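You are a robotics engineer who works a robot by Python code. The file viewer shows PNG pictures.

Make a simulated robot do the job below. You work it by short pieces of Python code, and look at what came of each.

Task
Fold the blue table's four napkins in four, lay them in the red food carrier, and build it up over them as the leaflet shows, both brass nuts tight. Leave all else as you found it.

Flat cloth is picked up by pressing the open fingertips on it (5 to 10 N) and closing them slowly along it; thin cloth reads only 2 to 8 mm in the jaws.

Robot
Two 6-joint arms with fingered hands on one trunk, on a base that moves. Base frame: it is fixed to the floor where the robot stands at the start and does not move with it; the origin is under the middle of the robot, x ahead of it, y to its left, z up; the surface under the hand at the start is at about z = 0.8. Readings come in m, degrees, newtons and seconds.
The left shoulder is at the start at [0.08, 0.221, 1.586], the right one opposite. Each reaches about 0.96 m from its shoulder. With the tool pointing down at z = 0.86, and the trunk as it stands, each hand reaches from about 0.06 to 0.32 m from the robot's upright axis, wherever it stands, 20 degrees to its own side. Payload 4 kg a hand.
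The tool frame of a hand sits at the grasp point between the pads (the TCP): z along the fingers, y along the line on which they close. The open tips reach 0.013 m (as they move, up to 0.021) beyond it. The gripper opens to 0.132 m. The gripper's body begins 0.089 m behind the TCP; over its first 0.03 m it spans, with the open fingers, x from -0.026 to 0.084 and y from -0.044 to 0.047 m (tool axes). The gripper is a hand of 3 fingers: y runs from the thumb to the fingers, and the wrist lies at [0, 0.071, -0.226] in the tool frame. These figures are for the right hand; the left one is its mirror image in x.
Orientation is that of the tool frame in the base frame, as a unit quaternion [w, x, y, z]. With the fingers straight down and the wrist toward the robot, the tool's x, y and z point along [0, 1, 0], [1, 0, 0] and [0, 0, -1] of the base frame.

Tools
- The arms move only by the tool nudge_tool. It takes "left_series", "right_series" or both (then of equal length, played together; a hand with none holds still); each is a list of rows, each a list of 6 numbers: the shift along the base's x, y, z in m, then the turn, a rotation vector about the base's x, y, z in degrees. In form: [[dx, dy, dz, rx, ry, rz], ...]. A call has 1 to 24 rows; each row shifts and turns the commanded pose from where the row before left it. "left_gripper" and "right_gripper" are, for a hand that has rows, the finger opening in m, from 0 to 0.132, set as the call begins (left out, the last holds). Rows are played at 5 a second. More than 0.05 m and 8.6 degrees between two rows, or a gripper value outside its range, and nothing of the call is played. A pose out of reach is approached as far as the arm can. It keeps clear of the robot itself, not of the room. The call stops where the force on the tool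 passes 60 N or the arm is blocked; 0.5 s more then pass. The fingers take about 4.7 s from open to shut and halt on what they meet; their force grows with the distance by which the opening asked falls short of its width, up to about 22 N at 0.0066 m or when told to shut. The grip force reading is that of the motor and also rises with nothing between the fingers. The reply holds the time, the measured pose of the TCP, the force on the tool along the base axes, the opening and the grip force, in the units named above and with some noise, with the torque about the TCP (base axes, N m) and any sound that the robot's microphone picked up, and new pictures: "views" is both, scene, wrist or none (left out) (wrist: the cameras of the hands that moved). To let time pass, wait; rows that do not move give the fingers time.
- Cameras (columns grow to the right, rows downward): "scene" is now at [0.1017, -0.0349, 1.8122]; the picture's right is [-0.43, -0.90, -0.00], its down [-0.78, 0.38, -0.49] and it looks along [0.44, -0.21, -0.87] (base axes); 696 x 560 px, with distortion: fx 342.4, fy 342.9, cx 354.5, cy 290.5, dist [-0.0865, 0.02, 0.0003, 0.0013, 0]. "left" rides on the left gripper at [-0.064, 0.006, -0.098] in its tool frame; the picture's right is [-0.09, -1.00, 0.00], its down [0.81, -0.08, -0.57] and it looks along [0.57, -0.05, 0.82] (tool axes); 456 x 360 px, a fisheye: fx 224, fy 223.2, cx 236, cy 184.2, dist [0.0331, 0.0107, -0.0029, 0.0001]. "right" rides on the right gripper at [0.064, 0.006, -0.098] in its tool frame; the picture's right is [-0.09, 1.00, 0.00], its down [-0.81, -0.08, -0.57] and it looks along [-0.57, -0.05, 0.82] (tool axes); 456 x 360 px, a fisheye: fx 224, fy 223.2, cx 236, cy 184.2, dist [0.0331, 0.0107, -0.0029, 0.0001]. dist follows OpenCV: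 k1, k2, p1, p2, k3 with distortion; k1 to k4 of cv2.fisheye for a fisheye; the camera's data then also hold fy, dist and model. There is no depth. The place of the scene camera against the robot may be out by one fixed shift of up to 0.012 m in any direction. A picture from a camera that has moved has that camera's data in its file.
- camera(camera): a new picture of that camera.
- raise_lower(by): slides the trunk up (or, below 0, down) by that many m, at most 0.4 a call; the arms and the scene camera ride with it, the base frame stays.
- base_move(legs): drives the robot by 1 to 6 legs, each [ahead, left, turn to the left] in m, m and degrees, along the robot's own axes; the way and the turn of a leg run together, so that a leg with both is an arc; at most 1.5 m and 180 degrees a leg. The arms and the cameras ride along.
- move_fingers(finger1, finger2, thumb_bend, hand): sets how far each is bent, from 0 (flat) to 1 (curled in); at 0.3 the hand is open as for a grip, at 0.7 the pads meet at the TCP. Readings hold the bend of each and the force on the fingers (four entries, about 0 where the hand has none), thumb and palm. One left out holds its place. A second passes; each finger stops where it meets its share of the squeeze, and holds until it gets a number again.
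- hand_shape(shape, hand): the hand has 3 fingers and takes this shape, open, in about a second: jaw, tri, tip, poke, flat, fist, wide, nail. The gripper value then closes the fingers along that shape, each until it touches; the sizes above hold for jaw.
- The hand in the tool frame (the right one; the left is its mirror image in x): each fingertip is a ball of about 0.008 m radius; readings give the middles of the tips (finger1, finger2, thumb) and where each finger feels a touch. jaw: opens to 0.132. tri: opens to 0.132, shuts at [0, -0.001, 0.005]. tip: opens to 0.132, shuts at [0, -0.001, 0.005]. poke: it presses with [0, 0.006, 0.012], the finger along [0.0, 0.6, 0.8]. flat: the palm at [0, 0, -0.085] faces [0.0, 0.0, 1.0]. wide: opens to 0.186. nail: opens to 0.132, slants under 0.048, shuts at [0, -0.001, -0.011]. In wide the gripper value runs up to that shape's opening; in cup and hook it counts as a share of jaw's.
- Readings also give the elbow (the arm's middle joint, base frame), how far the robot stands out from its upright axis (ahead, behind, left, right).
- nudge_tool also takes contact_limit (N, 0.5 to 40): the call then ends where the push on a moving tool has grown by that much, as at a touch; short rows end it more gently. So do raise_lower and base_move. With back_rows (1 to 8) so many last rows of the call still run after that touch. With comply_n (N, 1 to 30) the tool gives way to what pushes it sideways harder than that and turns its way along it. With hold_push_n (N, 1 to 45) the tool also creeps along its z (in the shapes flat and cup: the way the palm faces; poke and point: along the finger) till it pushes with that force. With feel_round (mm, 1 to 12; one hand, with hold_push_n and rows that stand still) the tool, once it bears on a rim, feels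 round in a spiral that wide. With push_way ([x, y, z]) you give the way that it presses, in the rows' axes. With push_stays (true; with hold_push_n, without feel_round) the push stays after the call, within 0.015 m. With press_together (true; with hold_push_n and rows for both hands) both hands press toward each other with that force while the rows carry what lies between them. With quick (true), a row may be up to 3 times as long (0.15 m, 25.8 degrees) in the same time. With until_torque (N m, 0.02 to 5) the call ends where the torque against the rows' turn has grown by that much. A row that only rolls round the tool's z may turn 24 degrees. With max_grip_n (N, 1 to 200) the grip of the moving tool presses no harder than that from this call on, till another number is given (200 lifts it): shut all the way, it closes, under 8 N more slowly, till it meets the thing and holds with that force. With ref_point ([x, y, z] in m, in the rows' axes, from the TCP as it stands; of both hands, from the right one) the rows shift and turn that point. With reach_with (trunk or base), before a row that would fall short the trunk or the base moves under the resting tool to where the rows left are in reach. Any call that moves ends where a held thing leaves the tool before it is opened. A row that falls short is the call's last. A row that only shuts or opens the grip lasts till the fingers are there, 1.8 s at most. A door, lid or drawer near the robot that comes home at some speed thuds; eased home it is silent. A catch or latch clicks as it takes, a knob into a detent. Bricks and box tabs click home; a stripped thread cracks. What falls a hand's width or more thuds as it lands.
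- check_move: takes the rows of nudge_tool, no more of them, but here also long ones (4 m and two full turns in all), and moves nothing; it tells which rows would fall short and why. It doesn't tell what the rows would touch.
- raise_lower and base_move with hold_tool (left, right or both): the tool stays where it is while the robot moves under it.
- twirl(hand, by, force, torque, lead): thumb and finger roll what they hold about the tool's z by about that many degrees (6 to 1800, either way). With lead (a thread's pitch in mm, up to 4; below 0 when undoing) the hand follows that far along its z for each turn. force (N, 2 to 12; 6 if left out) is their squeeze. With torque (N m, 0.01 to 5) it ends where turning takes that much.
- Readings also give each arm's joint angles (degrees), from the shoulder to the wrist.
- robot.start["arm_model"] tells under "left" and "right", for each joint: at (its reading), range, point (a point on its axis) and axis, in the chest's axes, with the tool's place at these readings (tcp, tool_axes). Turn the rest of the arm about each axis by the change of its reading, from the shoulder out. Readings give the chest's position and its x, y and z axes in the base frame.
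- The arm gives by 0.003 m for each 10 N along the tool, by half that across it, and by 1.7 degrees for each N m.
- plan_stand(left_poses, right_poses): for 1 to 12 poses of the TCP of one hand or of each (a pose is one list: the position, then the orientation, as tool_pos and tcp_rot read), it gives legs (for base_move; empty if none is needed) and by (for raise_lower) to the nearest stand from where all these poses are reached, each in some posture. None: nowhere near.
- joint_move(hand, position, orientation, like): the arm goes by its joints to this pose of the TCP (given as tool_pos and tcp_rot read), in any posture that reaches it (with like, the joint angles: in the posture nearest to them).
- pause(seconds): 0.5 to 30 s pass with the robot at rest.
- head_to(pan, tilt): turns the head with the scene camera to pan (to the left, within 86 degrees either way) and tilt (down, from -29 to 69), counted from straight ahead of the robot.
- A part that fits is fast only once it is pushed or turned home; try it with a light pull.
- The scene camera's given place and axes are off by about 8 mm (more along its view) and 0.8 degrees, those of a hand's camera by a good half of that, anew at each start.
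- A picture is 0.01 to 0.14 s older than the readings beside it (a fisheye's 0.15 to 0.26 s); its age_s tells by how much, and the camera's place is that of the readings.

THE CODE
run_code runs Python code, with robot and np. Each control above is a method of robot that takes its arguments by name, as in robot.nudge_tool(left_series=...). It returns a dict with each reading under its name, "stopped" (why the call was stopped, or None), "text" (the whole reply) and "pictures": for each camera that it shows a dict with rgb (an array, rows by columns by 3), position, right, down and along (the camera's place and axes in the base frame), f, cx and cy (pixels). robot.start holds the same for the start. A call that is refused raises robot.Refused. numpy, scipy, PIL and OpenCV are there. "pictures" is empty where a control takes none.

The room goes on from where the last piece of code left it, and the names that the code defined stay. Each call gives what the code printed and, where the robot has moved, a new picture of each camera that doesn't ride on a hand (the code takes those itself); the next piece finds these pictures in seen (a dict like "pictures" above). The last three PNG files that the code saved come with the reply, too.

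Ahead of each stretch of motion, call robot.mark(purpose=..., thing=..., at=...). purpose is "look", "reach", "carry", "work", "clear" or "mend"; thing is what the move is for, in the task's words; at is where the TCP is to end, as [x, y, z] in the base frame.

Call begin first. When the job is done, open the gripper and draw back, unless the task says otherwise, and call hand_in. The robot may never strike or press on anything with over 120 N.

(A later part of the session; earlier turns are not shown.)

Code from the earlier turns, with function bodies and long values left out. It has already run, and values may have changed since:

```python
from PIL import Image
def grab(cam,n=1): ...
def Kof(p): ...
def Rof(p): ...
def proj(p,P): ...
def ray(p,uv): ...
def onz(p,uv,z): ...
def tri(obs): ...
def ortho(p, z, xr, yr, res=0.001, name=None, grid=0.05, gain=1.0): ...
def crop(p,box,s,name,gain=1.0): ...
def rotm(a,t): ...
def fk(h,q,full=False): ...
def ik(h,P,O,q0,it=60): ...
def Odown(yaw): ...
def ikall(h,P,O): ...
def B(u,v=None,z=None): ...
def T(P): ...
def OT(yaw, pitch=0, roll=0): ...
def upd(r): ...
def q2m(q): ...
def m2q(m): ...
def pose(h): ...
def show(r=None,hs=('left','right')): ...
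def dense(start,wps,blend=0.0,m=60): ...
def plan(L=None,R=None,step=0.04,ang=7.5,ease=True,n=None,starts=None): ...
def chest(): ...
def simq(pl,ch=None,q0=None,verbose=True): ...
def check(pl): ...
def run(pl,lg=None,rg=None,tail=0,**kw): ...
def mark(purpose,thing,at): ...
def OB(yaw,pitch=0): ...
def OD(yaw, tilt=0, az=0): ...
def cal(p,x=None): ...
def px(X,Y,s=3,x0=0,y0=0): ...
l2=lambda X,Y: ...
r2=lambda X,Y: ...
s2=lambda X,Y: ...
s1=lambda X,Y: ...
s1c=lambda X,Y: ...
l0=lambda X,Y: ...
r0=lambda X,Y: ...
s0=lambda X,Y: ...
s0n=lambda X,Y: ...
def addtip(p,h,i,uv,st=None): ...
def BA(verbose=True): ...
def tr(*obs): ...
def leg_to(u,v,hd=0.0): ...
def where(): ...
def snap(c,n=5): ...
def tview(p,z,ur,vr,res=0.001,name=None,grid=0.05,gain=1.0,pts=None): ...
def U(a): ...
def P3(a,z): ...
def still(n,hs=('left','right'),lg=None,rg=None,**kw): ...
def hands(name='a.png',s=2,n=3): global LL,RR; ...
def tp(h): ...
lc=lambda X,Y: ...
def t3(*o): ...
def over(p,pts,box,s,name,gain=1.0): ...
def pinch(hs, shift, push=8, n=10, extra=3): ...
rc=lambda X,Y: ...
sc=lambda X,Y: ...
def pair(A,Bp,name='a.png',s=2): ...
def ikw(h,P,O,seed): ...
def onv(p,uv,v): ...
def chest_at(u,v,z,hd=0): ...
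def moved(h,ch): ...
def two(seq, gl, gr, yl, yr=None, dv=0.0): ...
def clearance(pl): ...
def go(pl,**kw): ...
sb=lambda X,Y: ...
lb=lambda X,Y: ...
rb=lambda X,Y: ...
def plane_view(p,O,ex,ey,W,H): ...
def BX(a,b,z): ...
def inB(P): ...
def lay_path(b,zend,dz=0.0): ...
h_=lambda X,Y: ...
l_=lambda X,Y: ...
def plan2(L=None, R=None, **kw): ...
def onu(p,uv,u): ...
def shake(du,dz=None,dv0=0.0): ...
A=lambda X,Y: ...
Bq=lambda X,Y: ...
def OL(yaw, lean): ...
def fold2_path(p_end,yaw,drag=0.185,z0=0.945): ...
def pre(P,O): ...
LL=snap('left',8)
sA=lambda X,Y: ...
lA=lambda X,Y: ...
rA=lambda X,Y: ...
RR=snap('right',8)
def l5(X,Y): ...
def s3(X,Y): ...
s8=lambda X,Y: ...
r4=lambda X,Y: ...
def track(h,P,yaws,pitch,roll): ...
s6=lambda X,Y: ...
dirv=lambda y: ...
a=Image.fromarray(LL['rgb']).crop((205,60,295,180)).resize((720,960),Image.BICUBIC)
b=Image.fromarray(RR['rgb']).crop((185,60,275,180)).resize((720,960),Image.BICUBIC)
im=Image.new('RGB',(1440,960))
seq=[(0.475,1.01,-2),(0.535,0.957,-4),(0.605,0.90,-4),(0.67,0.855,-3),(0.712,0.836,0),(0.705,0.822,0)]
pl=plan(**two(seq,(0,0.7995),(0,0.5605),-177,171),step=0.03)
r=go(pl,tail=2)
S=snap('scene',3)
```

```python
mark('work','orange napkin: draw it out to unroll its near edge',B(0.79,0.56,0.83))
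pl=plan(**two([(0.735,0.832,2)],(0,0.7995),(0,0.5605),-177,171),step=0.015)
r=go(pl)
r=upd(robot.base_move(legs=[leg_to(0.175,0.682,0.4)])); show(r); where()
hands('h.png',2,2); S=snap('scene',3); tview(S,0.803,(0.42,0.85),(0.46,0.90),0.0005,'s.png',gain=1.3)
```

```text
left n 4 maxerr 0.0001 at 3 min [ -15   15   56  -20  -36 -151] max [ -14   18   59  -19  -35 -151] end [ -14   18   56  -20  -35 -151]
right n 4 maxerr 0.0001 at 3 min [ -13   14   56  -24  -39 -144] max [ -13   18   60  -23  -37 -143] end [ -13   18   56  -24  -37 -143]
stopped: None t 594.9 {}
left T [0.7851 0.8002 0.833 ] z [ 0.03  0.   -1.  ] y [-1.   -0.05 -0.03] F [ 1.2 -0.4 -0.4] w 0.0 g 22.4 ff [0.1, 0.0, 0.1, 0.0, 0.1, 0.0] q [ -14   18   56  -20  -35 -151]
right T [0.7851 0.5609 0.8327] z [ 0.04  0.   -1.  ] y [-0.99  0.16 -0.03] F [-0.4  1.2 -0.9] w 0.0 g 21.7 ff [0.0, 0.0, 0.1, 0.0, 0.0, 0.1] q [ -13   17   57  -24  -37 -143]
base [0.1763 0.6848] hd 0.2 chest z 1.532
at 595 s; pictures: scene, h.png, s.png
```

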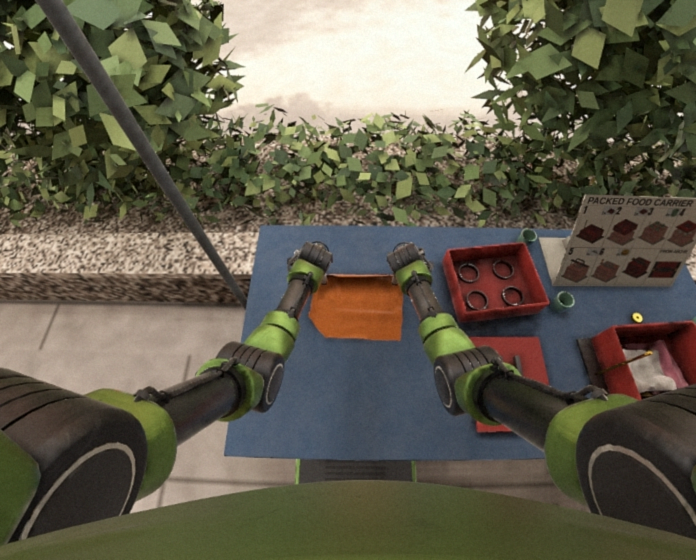

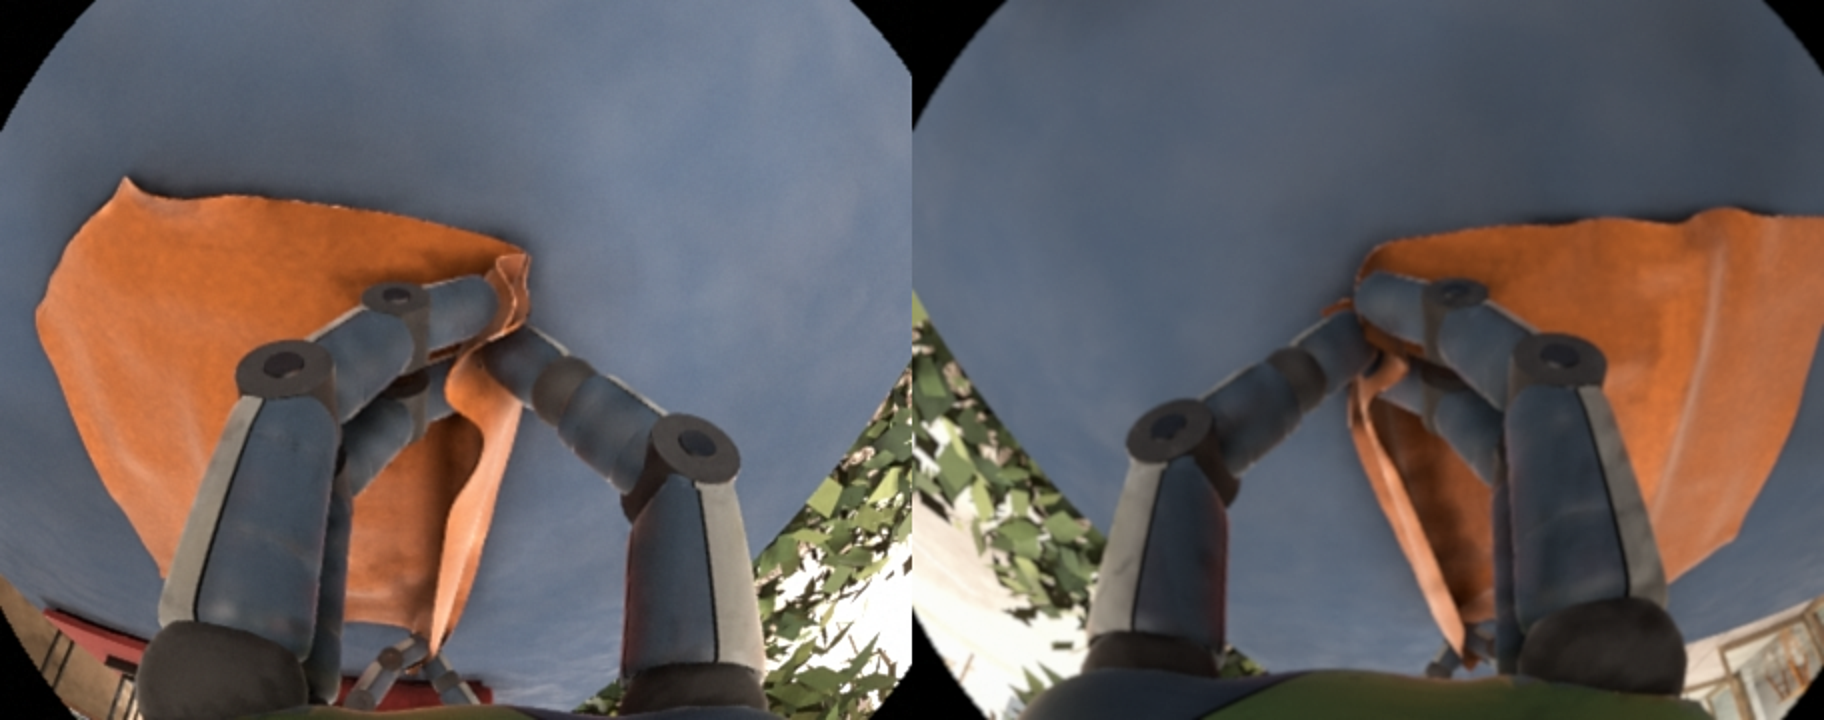

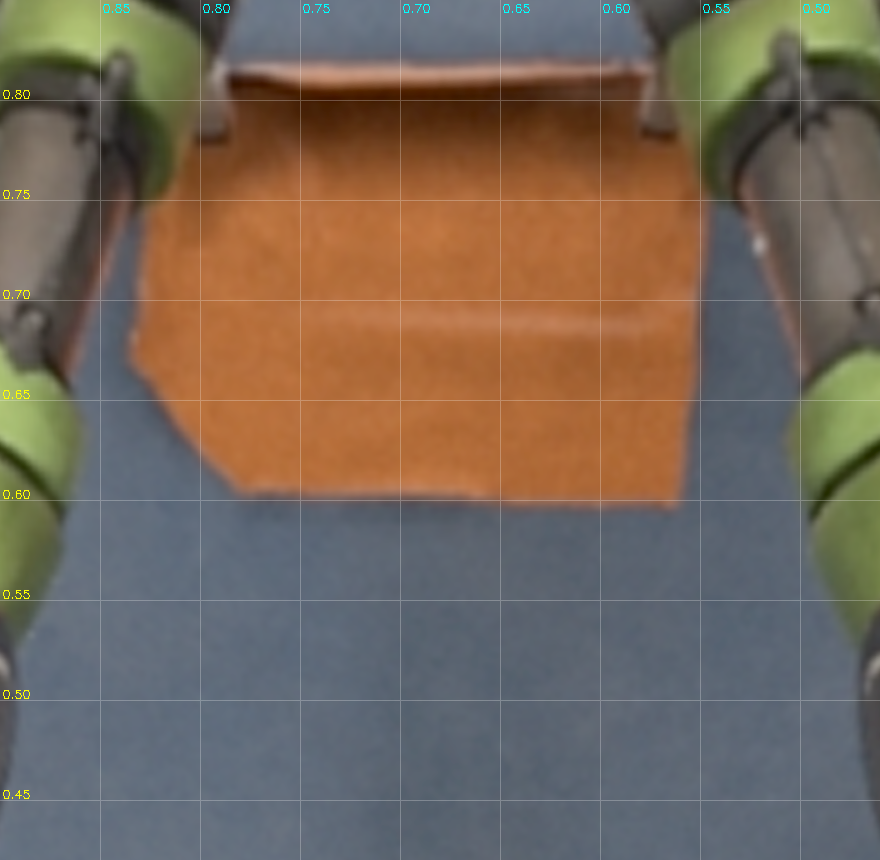

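```python
LL=snap('left',8); S=snap('scene',8)
crop(LL,(5,70,135,210),8,'l2.png',gain=1.2); crop(S,(300,295,360,350),16,'s.png',gain=1.3)
tview(LL,0.805,(0.56,0.74),(0.70,0.88),0.0002,'l3.png',grid=0.02,gain=1.2)
```

```text
at 595 s; pictures: l2.png, s.png, l3.png
```

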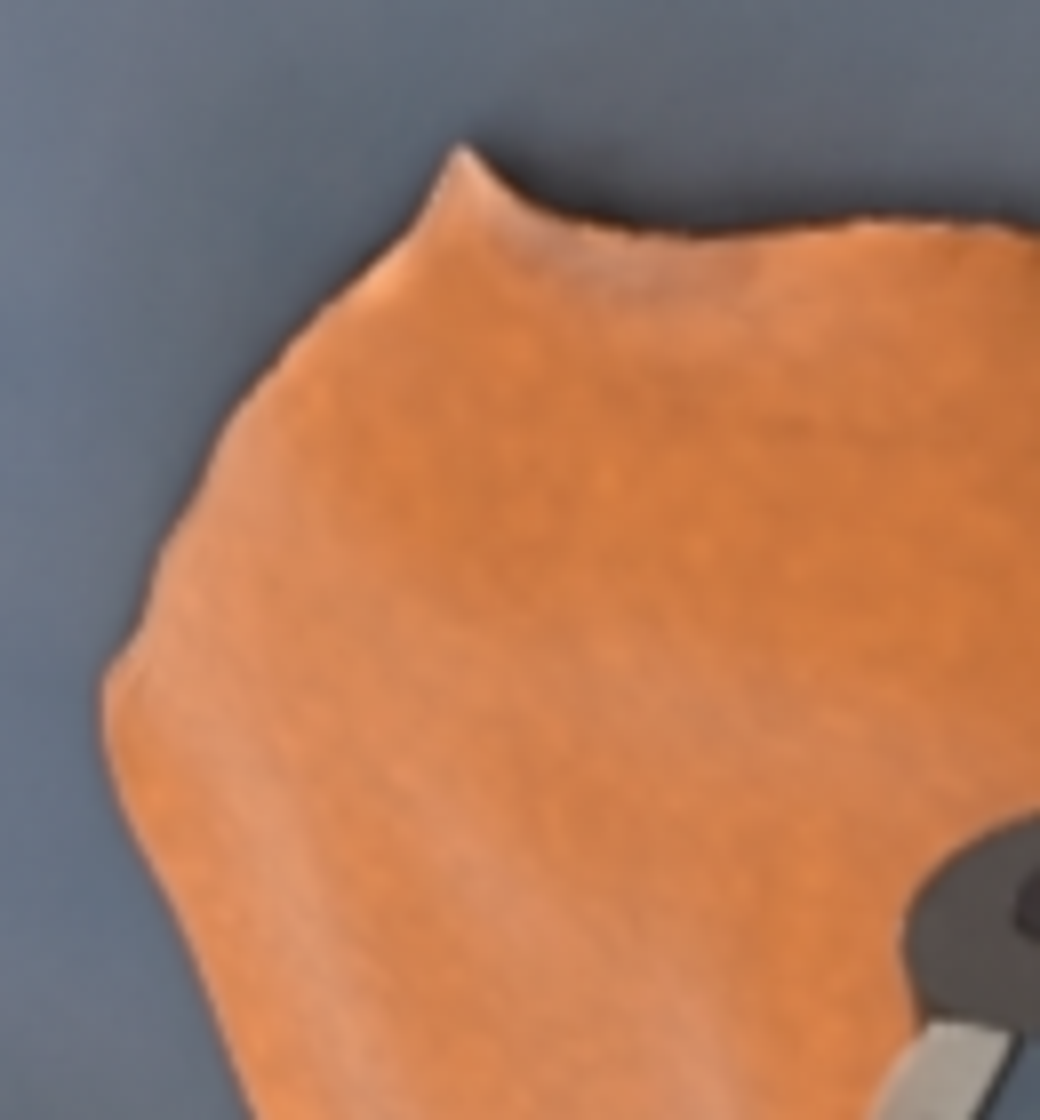

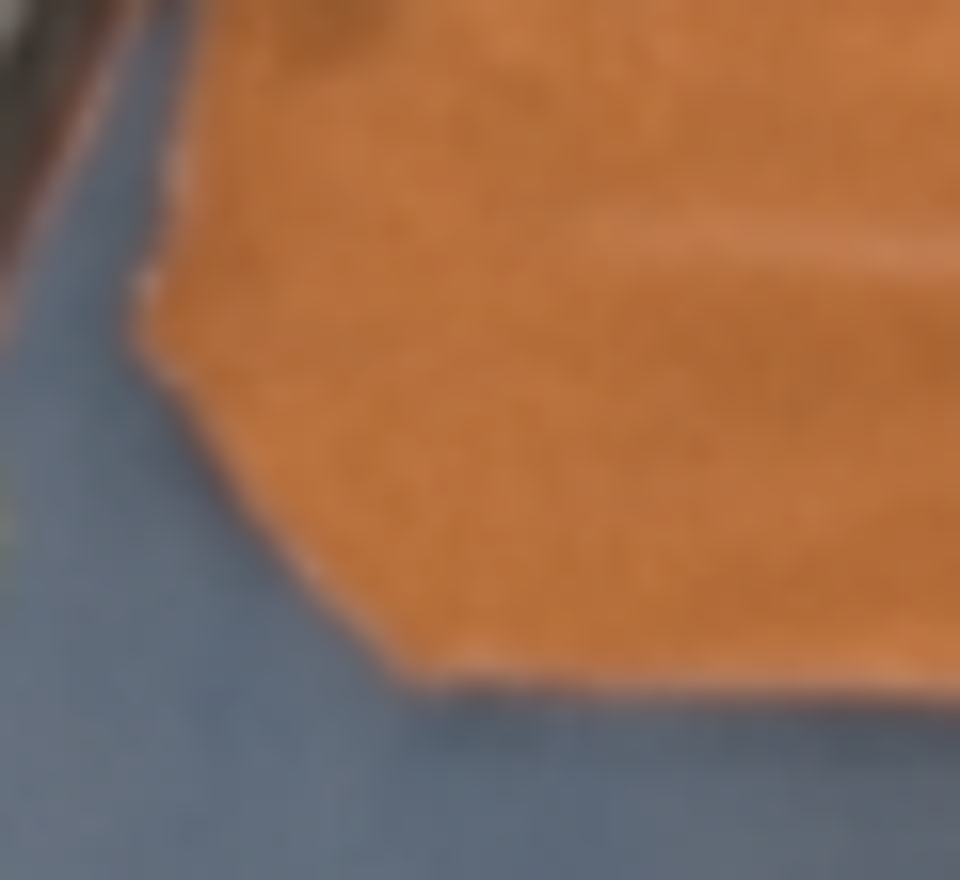

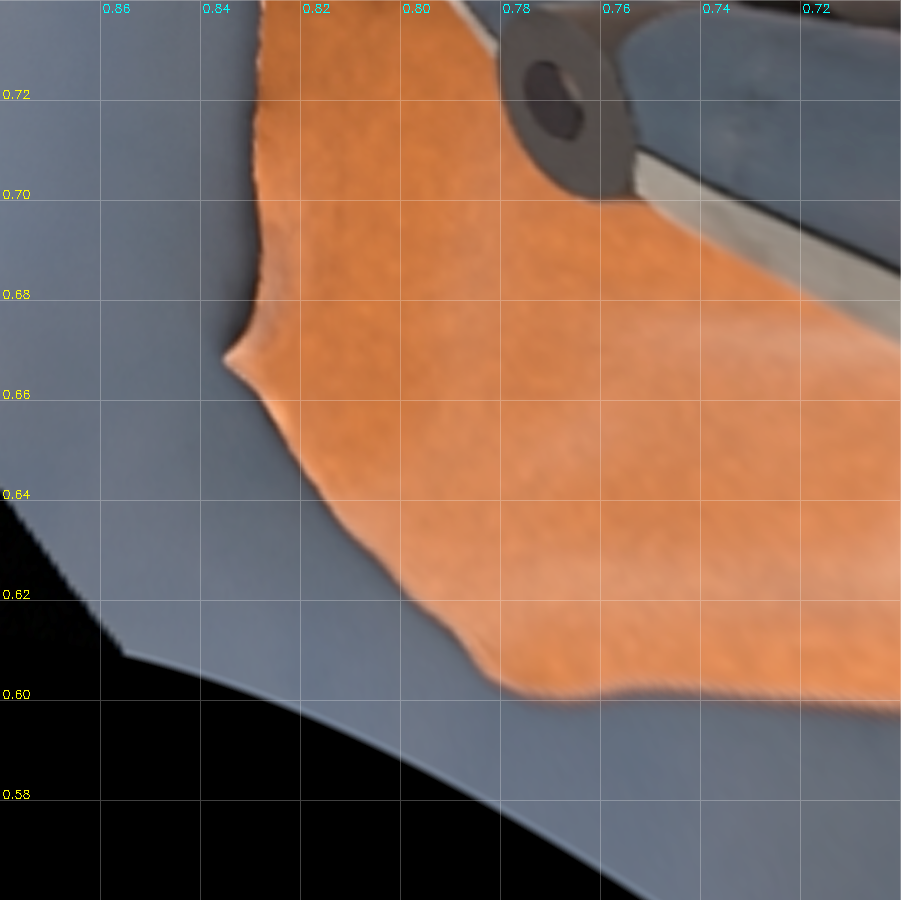

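```python
RR=snap('right',8)
crop(RR,(190,80,456,320),4,'r2.png',gain=1.2)
tview(RR,0.803,(0.56,0.82),(0.50,0.80),0.0003,'r3.png',grid=0.02,gain=1.2)
crop(S,(300,262,415,350),9,'s.png',gain=1.0)
```

```text
at 595 s; pictures: r2.png, r3.png, s.png
```

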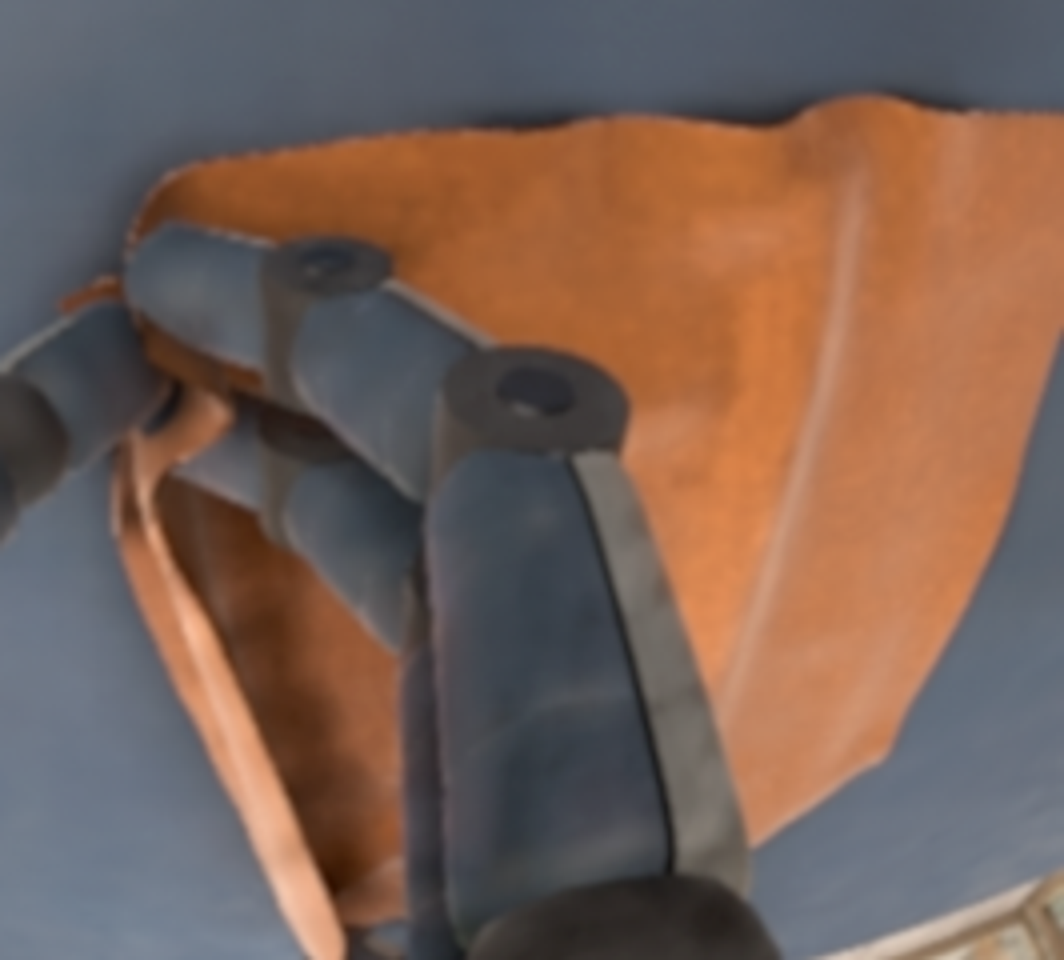

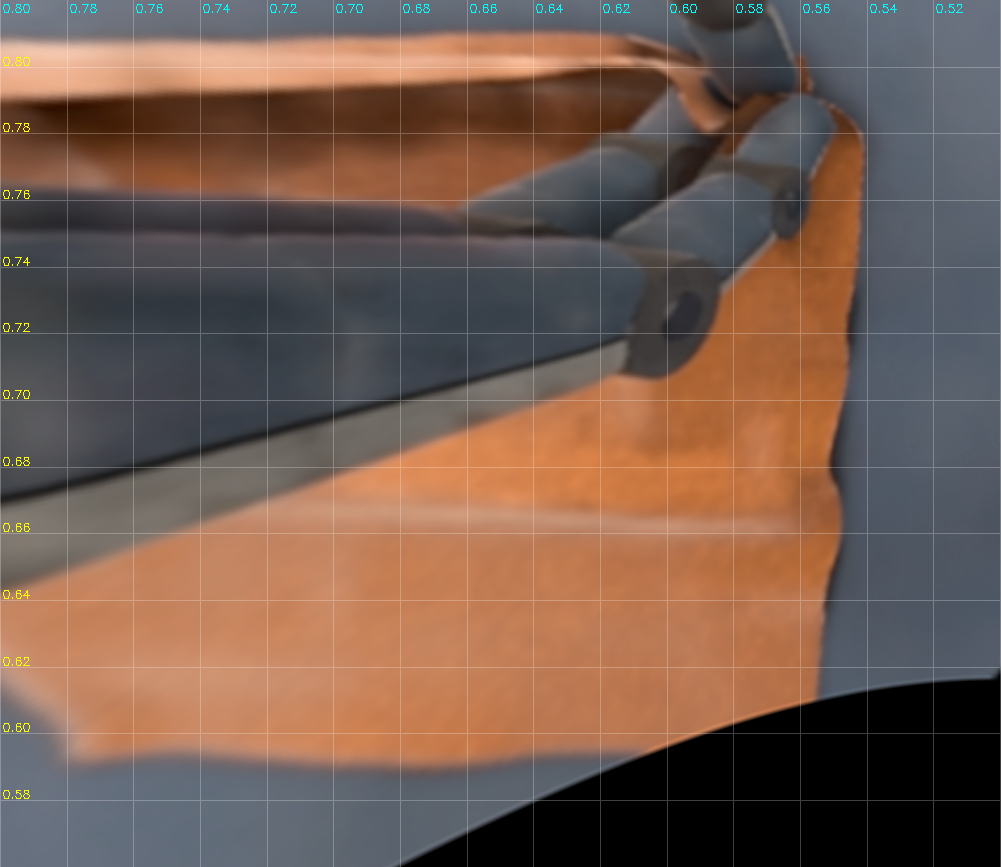

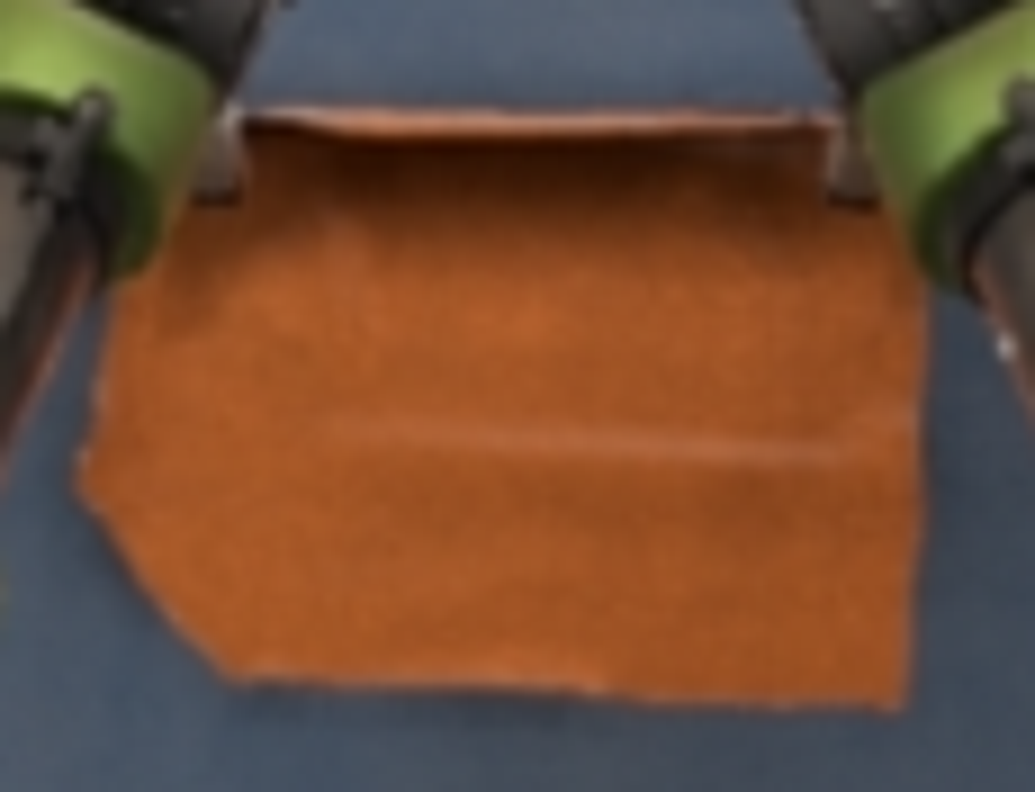

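```python
mark('mend','orange napkin: turn it over to get at a corner folded under',B(0.495,0.56,0.835))
pl=plan(**two([(0.765,0.90,2),(0.735,1.0,3),(0.745,1.075,4)],(0,0.7995),(0,0.5605),-177,171),step=0.04)
r=go(pl,tail=2); show(r)
hands('h0.png',2,1); LH=LL
pl=plan(**two([(0.725,1.04,6),(0.675,0.988,9),(0.61,0.925,13),(0.54,0.865,18),(0.49,0.836,22)],(0,0.7995),(0,0.5605),-177,171),step=0.03)
r=go(pl,tail=2); show(r)
hands('h.png',2,2); S=snap('scene',3); tview(S,0.803,(0.40,0.83),(0.46,0.90),0.0005,'s.png',gain=1.2)
```

```text
left n 8 maxerr 0.0001 at 2 min [ -16    7   56  -20  -76 -163] max [ -14   18  107  -13  -35 -151] end [ -16   10  107  -13  -76 -163]
right n 8 maxerr 0.0001 at 2 min [ -14    6   56  -24  -77 -158] max [ -13   18  108  -16  -37 -143] end [ -14   10  108  -16  -77 -158]
stopped: None t 597.0 {'left_mean force': [0.07, -0.37, -0.65], 'right_mean force': [0.11, 0.49, -0.84], "left joints allow a turn about the tool's z of": [0.0, -80.0], "right joints allow a turn about the tool's z of": [70.0, -10.0]}
left T [0.7463 0.7997 1.0743] z [ 0.06  0.   -1.  ] y [-1.   -0.05 -0.06] F [ 0.4 -0.9 -1.1] w 0.0 g 21.7 ff [0.1, 0.0, 0.1, 0.0, 0.0, 0.0] q [ -16   10  108  -13  -76 -163]
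right T [0.7458 0.5605 1.0742] z [ 0.07  0.01 -1.  ] y [-0.99  0.16 -0.06] F [-0.2  1.  -1.1] w 0.0 g 21.9 ff [0.0, 0.1, 0.0, 0.0, 0.0, 0.0] q [ -14   10  108  -16  -77 -158]
left n 13 maxerr 0.0001 at 12 min [ -52  -30   97  -72  -76 -163] max [-16  10 110 -13 -39 -82] end [-52 -30  97 -72 -48 -82]
right n 13 maxerr 0.0001 at 12 min [ -50  -31   97  -72  -77 -158] max [-14  10 111 -16 -42 -78] end [-50 -31  97 -72 -51 -78]
stopped: None t 601.9 {'left_mean force': [1.32, -1.34, -2.4], 'right_mean force': [0.02, 0.78, -0.58], "left joints allow a turn about the tool's z of": [30.0, -300.0], "right joints allow a turn about the tool's z of": [300.0, -30.0]}
left T [0.4897 0.7991 0.837 ] z [ 0.38 -0.   -0.93] y [-0.93 -0.05 -0.38] F [ 1.9 -0.7 -2.4] w 0.0 g 22.2 ff [0.1, 0.0, 0.1, 0.0, 0.0, 0.0] q [-52 -30  97 -73 -48 -81]
right T [0.49   0.5606 0.8362] z [ 0.38 -0.   -0.93] y [-0.92  0.15 -0.37] F [-0.2  0.7 -0.6] w 0.0 g 21.8 ff [0.1, 0.1, 0.0, 0.1, 0.1, 0.0] q [-51 -31  97 -72 -52 -78]
at 602 s; pictures: scene, h0.png, h.png, s.png
```

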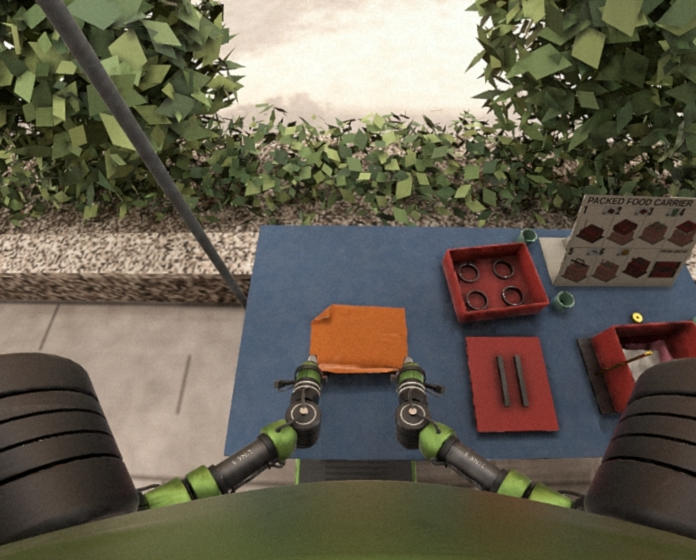

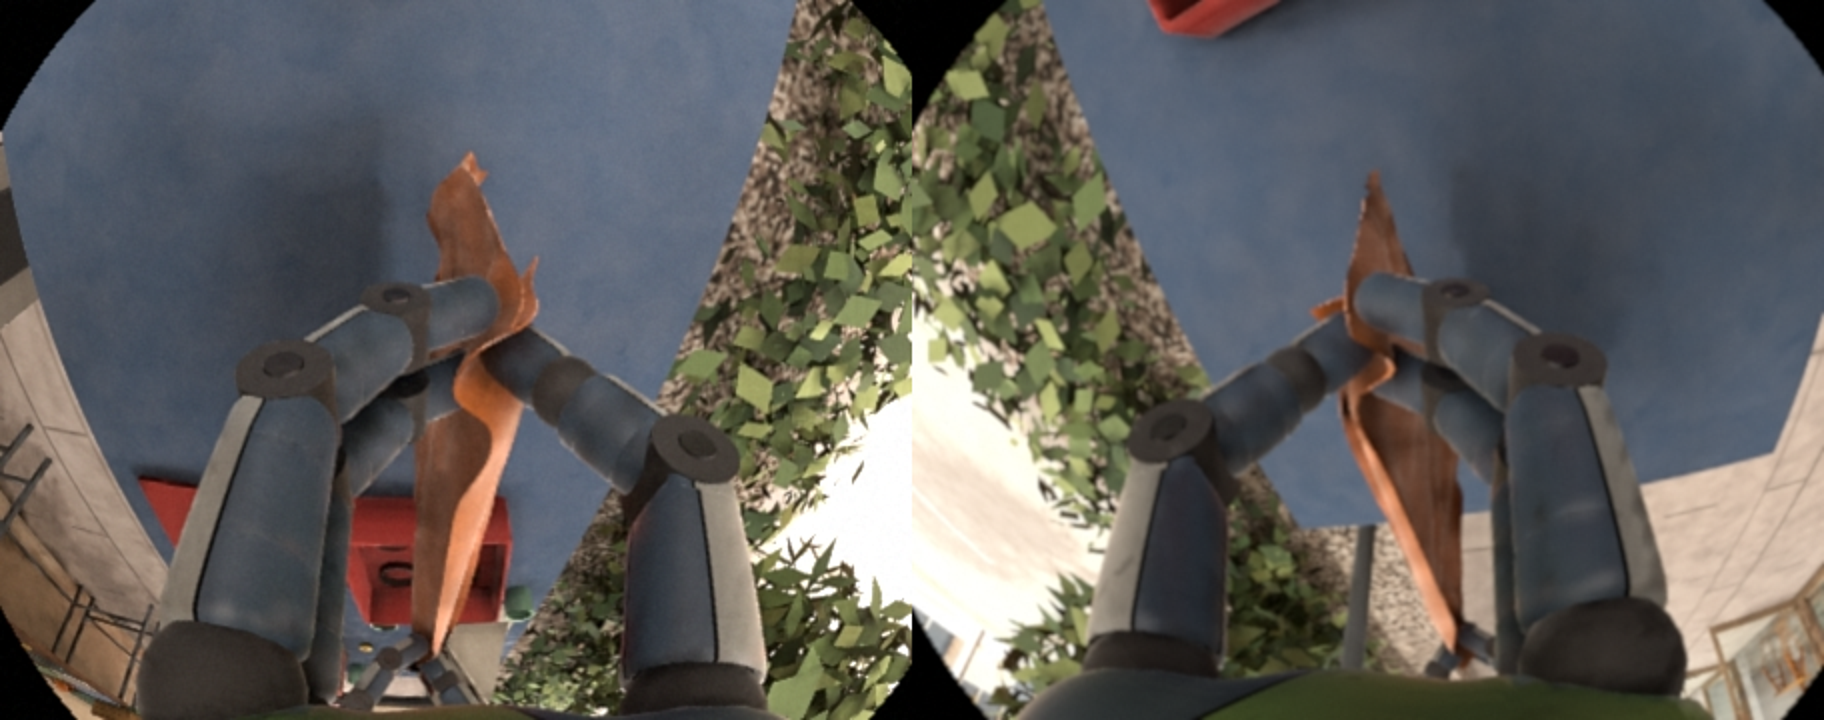

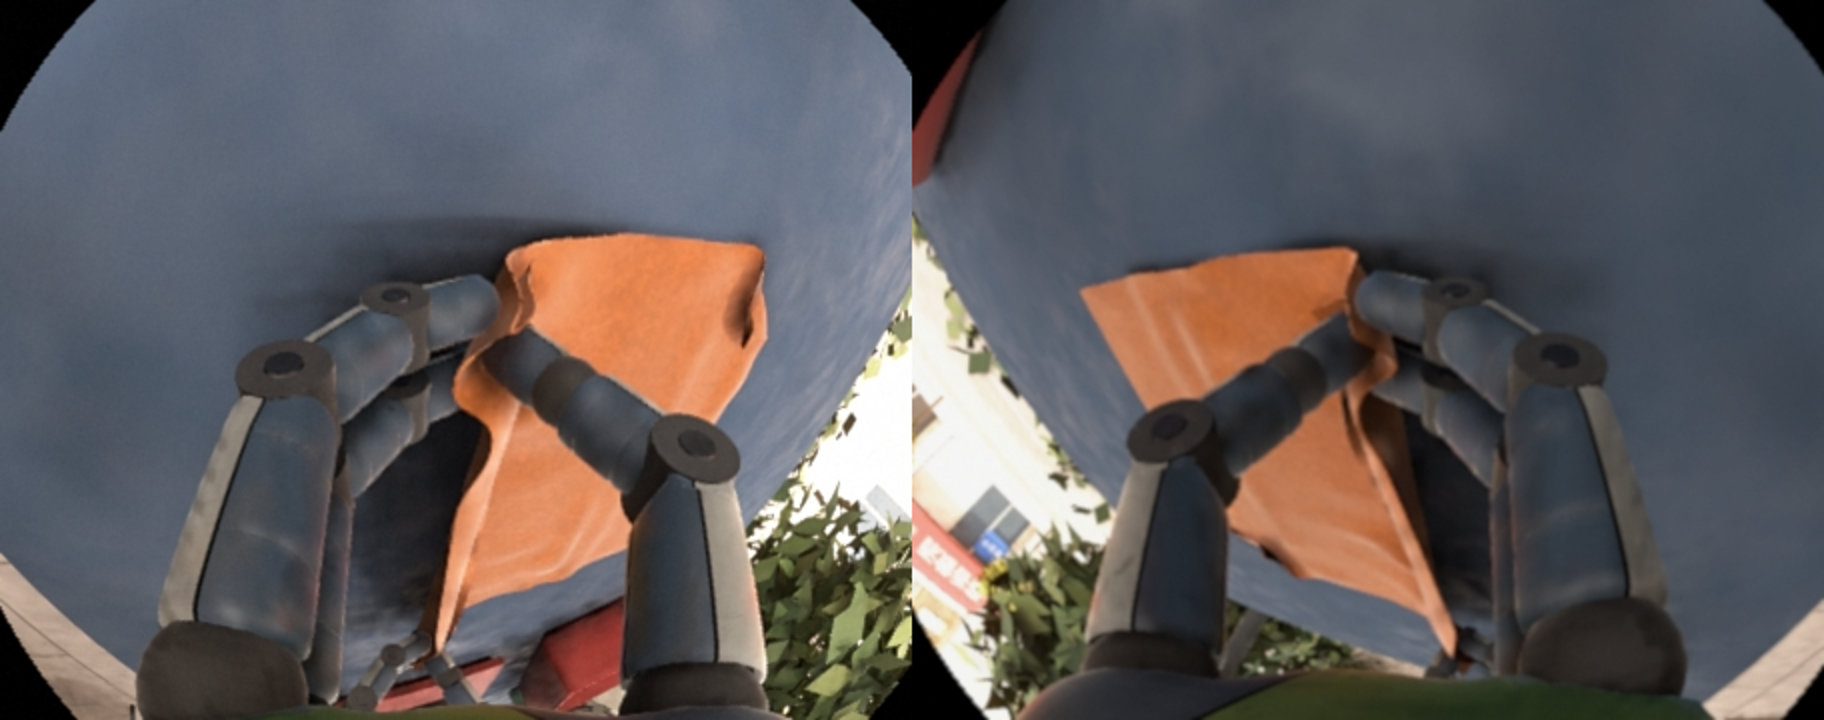

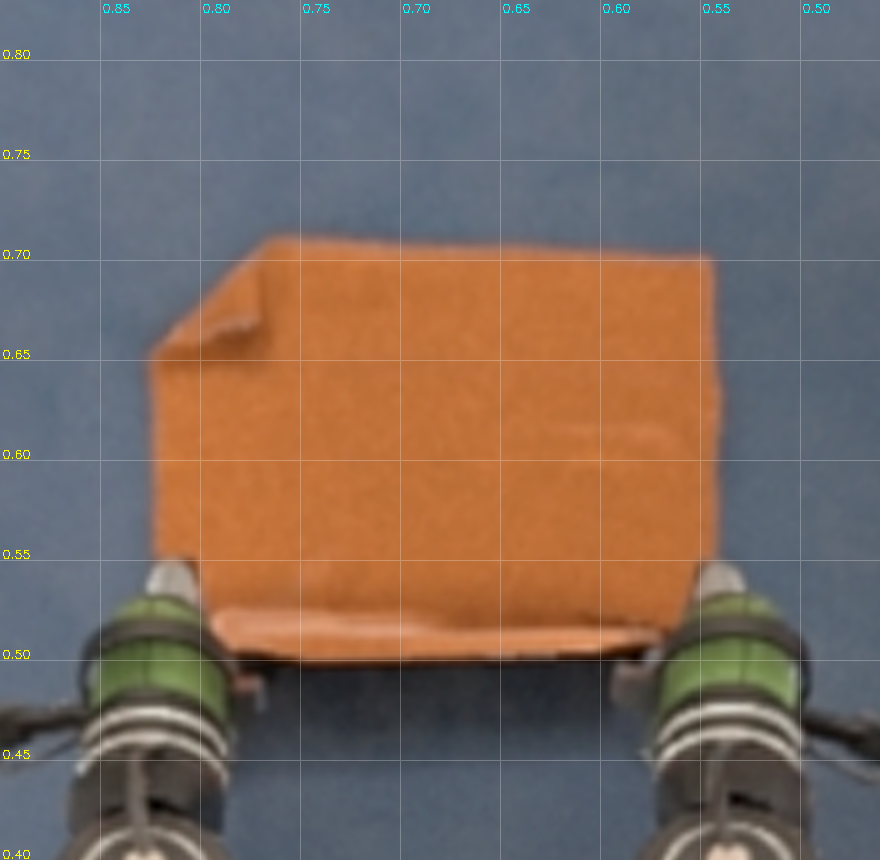

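```python
mark('clear','orange napkin: let go of near corners',B(0.47,0.56,0.89))
r=still(3,lg=0.032,rg=0.032)
mark('mend','orange napkin: folded-over corner',B(0.665,0.775,0.875))
pl=plan(L=[(B(0.478,0.7995,0.865),OT(-177,20)),(B(0.50,0.797,0.90),OT(-172,14)),(B(0.60,0.785,0.905),OT(-155,5)),(B(0.66,0.775,0.88),OT(-140,0))],
        R=[(B(0.478,0.5605,0.865),OT(171,20)),(B(0.50,0.5605,0.90),OT(172,14)),(B(0.59,0.563,0.905),OT(176,5)),(B(0.645,0.566,0.885),OT(178,0))],step=0.035)
clearance(pl); r=go(pl); show(r)
hands('h.png',2,3); S=snap('scene',3); tview(S,0.803,(0.40,0.83),(0.46,0.90),0.0005,'s.png',gain=1.2)
tview(LL,0.803,(0.60,0.76),(0.70,0.86),0.0002,'l.png',grid=0.02,gain=1.2)
```

```text
min axis distance between arms 0.164
left n 9 maxerr 0.0001 at 3 min [ -52  -32   84  -73  -73 -116] max [-27   3 112 -38 -48 -82] end [ -27    3   84  -38  -73 -107]
right n 9 maxerr 0.0001 at 4 min [ -51  -34   95  -72  -52 -155] max [-17  -6 113 -16 -47 -78] end [ -17   -6   95  -16  -52 -155]
stopped: None t 605.8 {"left joints allow a turn about the tool's z of": [50.0, -80.0], "right joints allow a turn about the tool's z of": [110.0, -10.0]}
left T [0.6598 0.7756 0.8793] z [ 0.  0. -1.] y [-0.76 -0.65 -0.  ] F [ 0.6 -0.4  0.1] w 0.0313 g 0.1 ff [0.0, 0.1, 0.0, 0.0, 0.0, 0.1] q [ -27    3   84  -38  -73 -106]
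right T [0.6454 0.5665 0.8847] z [-0.  0. -1.] y [-1.    0.03  0.  ] F [0.5 0.9 0. ] w 0.0321 g 0.0 ff [0.0, 0.0, 0.1, 0.0, 0.1, 0.0] q [ -18   -6   95  -16  -52 -155]
at 606 s; pictures: scene, h.png, s.png, l.png
```

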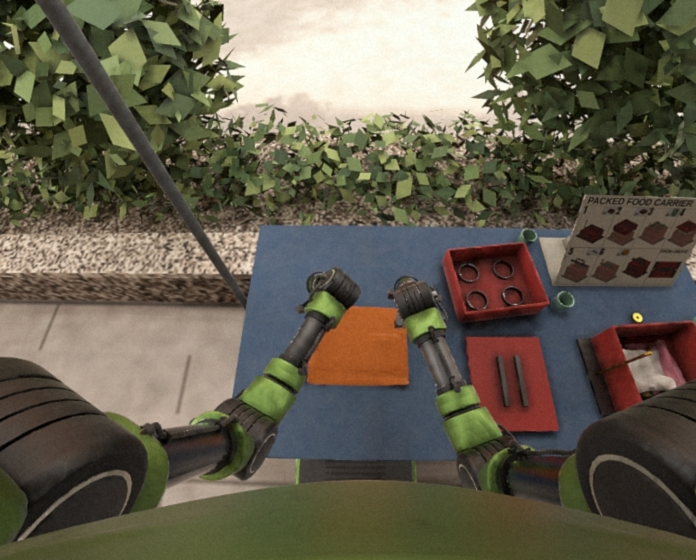

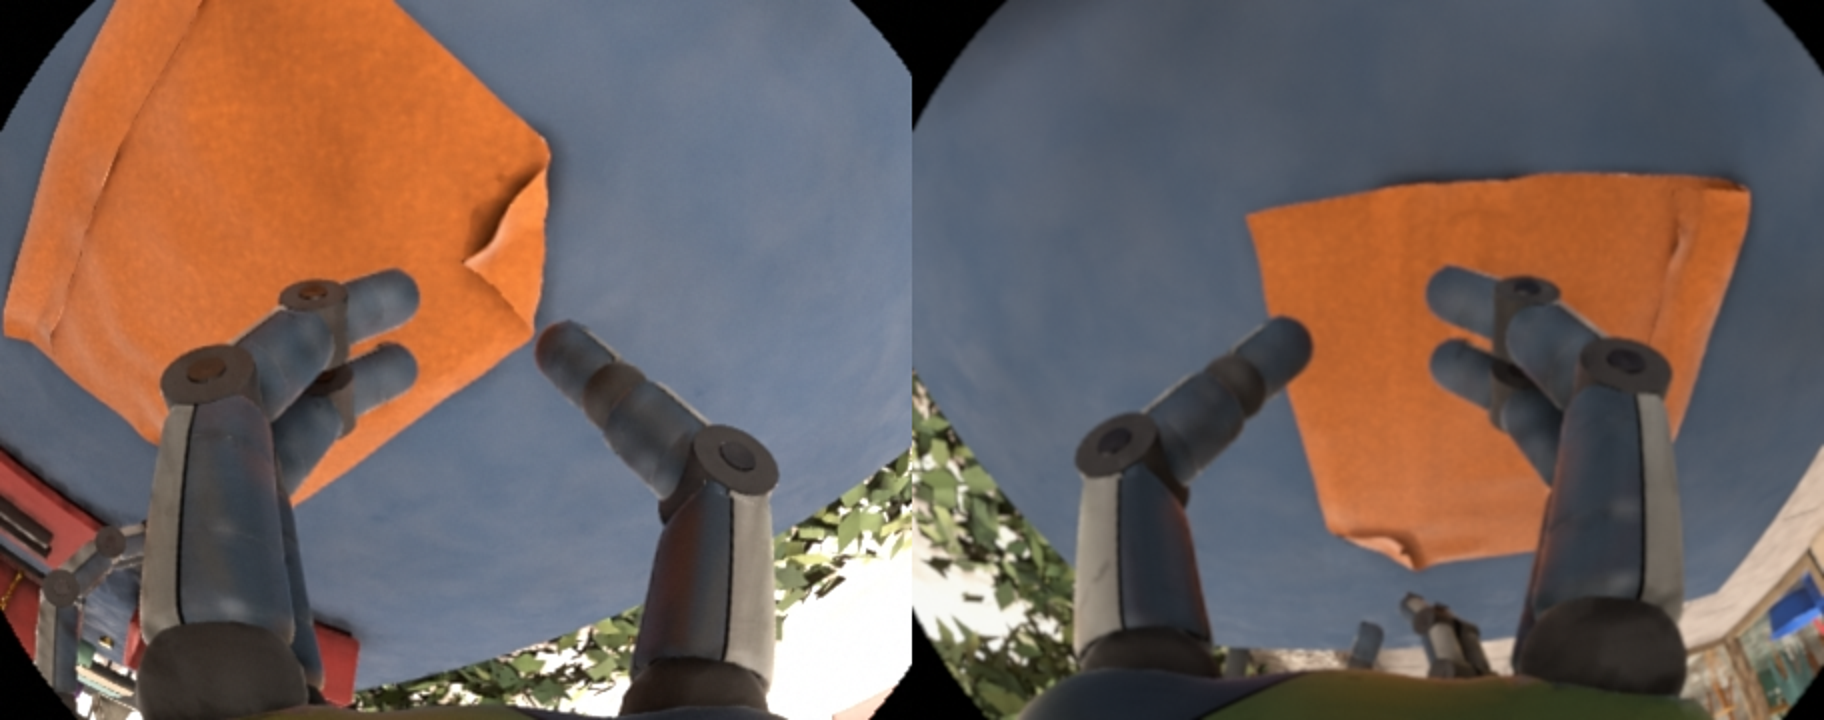

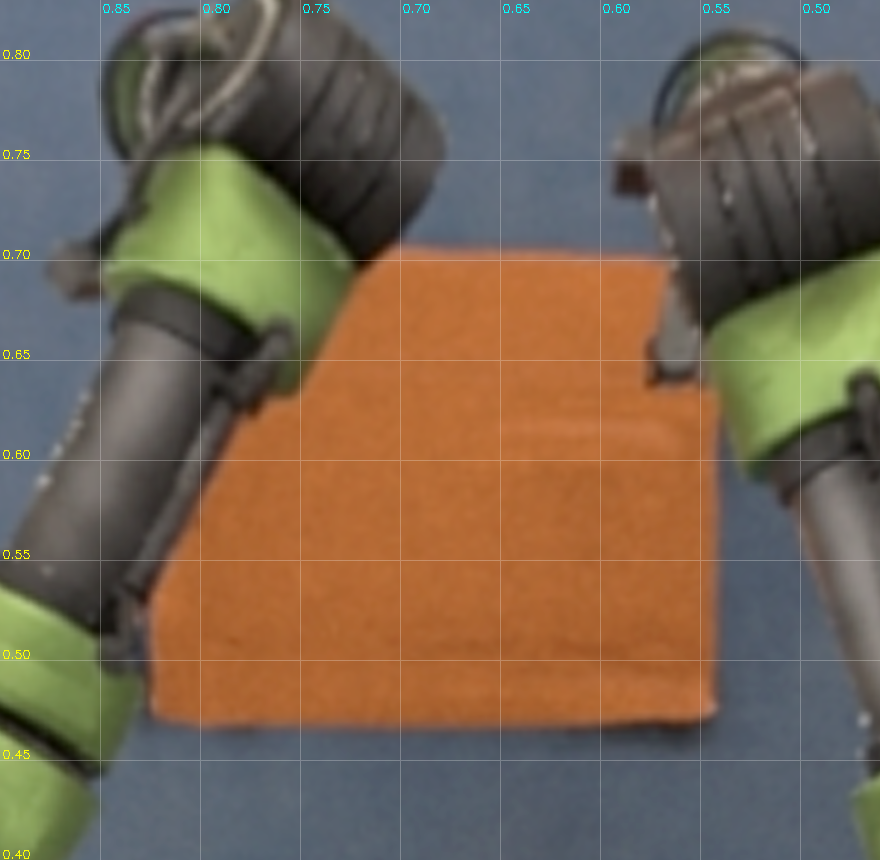

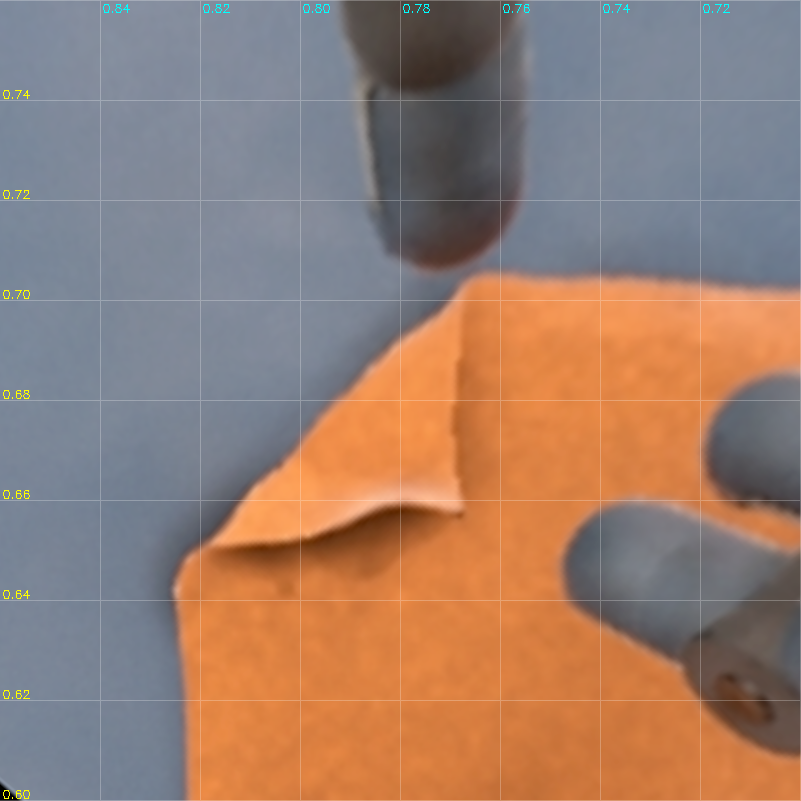

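```python
K2=T(onz(RR,px(1246-912,214,2),0.803))[0]; print('K2',K2, T(onz(RR,px(1400-912,186,2),0.803)), T(onz(RR,px(1265-912,305,2),0.803)))
gR=K2[:2]+[-0.037,0.021]
mark('reach','orange napkin, far right corner',B(*gR,0.823))
pl=plan(R=[(B(*gR,0.85),OT(180)),(B(*gR,0.823),OT(180))],step=0.02)
r=go(pl,rg=0.044)
r=still(6,('right',),hold_push_n=8); show(r,('right',))
r=pinch(('right',),[(-0.005,0)]); show(r)
hands('h.png',2,3)
tview(LL,0.803,(0.60,0.76),(0.70,0.86),0.0002,'l.png',grid=0.02,gain=1.2)
```

```text
K2 [0.69726165 0.54163621 0.803     ] [[0.63146867 0.53955441 0.803     ]] [[0.69957096 0.58575548 0.803     ]]
right n 5 maxerr 0.0002 at 5 min [ -17   -6   80  -16  -52 -157] max [ -16   -2   95  -15  -40 -155] end [ -16   -2   80  -16  -40 -155]
stopped: None t 608.9 {'left_mean force': [0.51, -0.34, -0.1], 'right_mean force': [-1.02, 0.18, 4.77], "right joints allow a turn about the tool's z of": [340.0, -10.0]}
right T [0.661  0.5629 0.8147] z [ 0.  0. -1.] y [-1.  0.  0.] F [-1.1 -1.1  7.6] w 0.0448 g 0.0 ff [0.0, 0.0, 0.0, 0.0, 0.0, 0.0] q [ -16   -2   78  -17  -39 -154]
stopped: None t 614.3 {'left_mean force': [0.42, -0.27, -0.28], 'right_mean force': [1.38, 1.07, 8.27], "right joints allow a turn about the tool's z of": [340.0, -10.0]}
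left T [0.6597 0.7755 0.8793] z [ 0.  0. -1.] y [-0.76 -0.65 -0.  ] F [ 0.3 -0.1 -0.1] w 0.0313 g 0.0 ff [0.1, 0.1, 0.0, 0.1, 0.0, 0.0] q [ -27    3   84  -38  -73 -106]
right T [0.6576 0.5634 0.8136] z [ 0.01  0.   -1.  ] y [-1.    0.   -0.01] F [1.2 1.3 8.3] w 0.003 g 7.4 ff [0.0, 0.0, 0.0, 0.0, 0.0, 0.0] q [ -16   -2   79  -17  -38 -153]
at 614 s; pictures: scene, h.png, l.png
```

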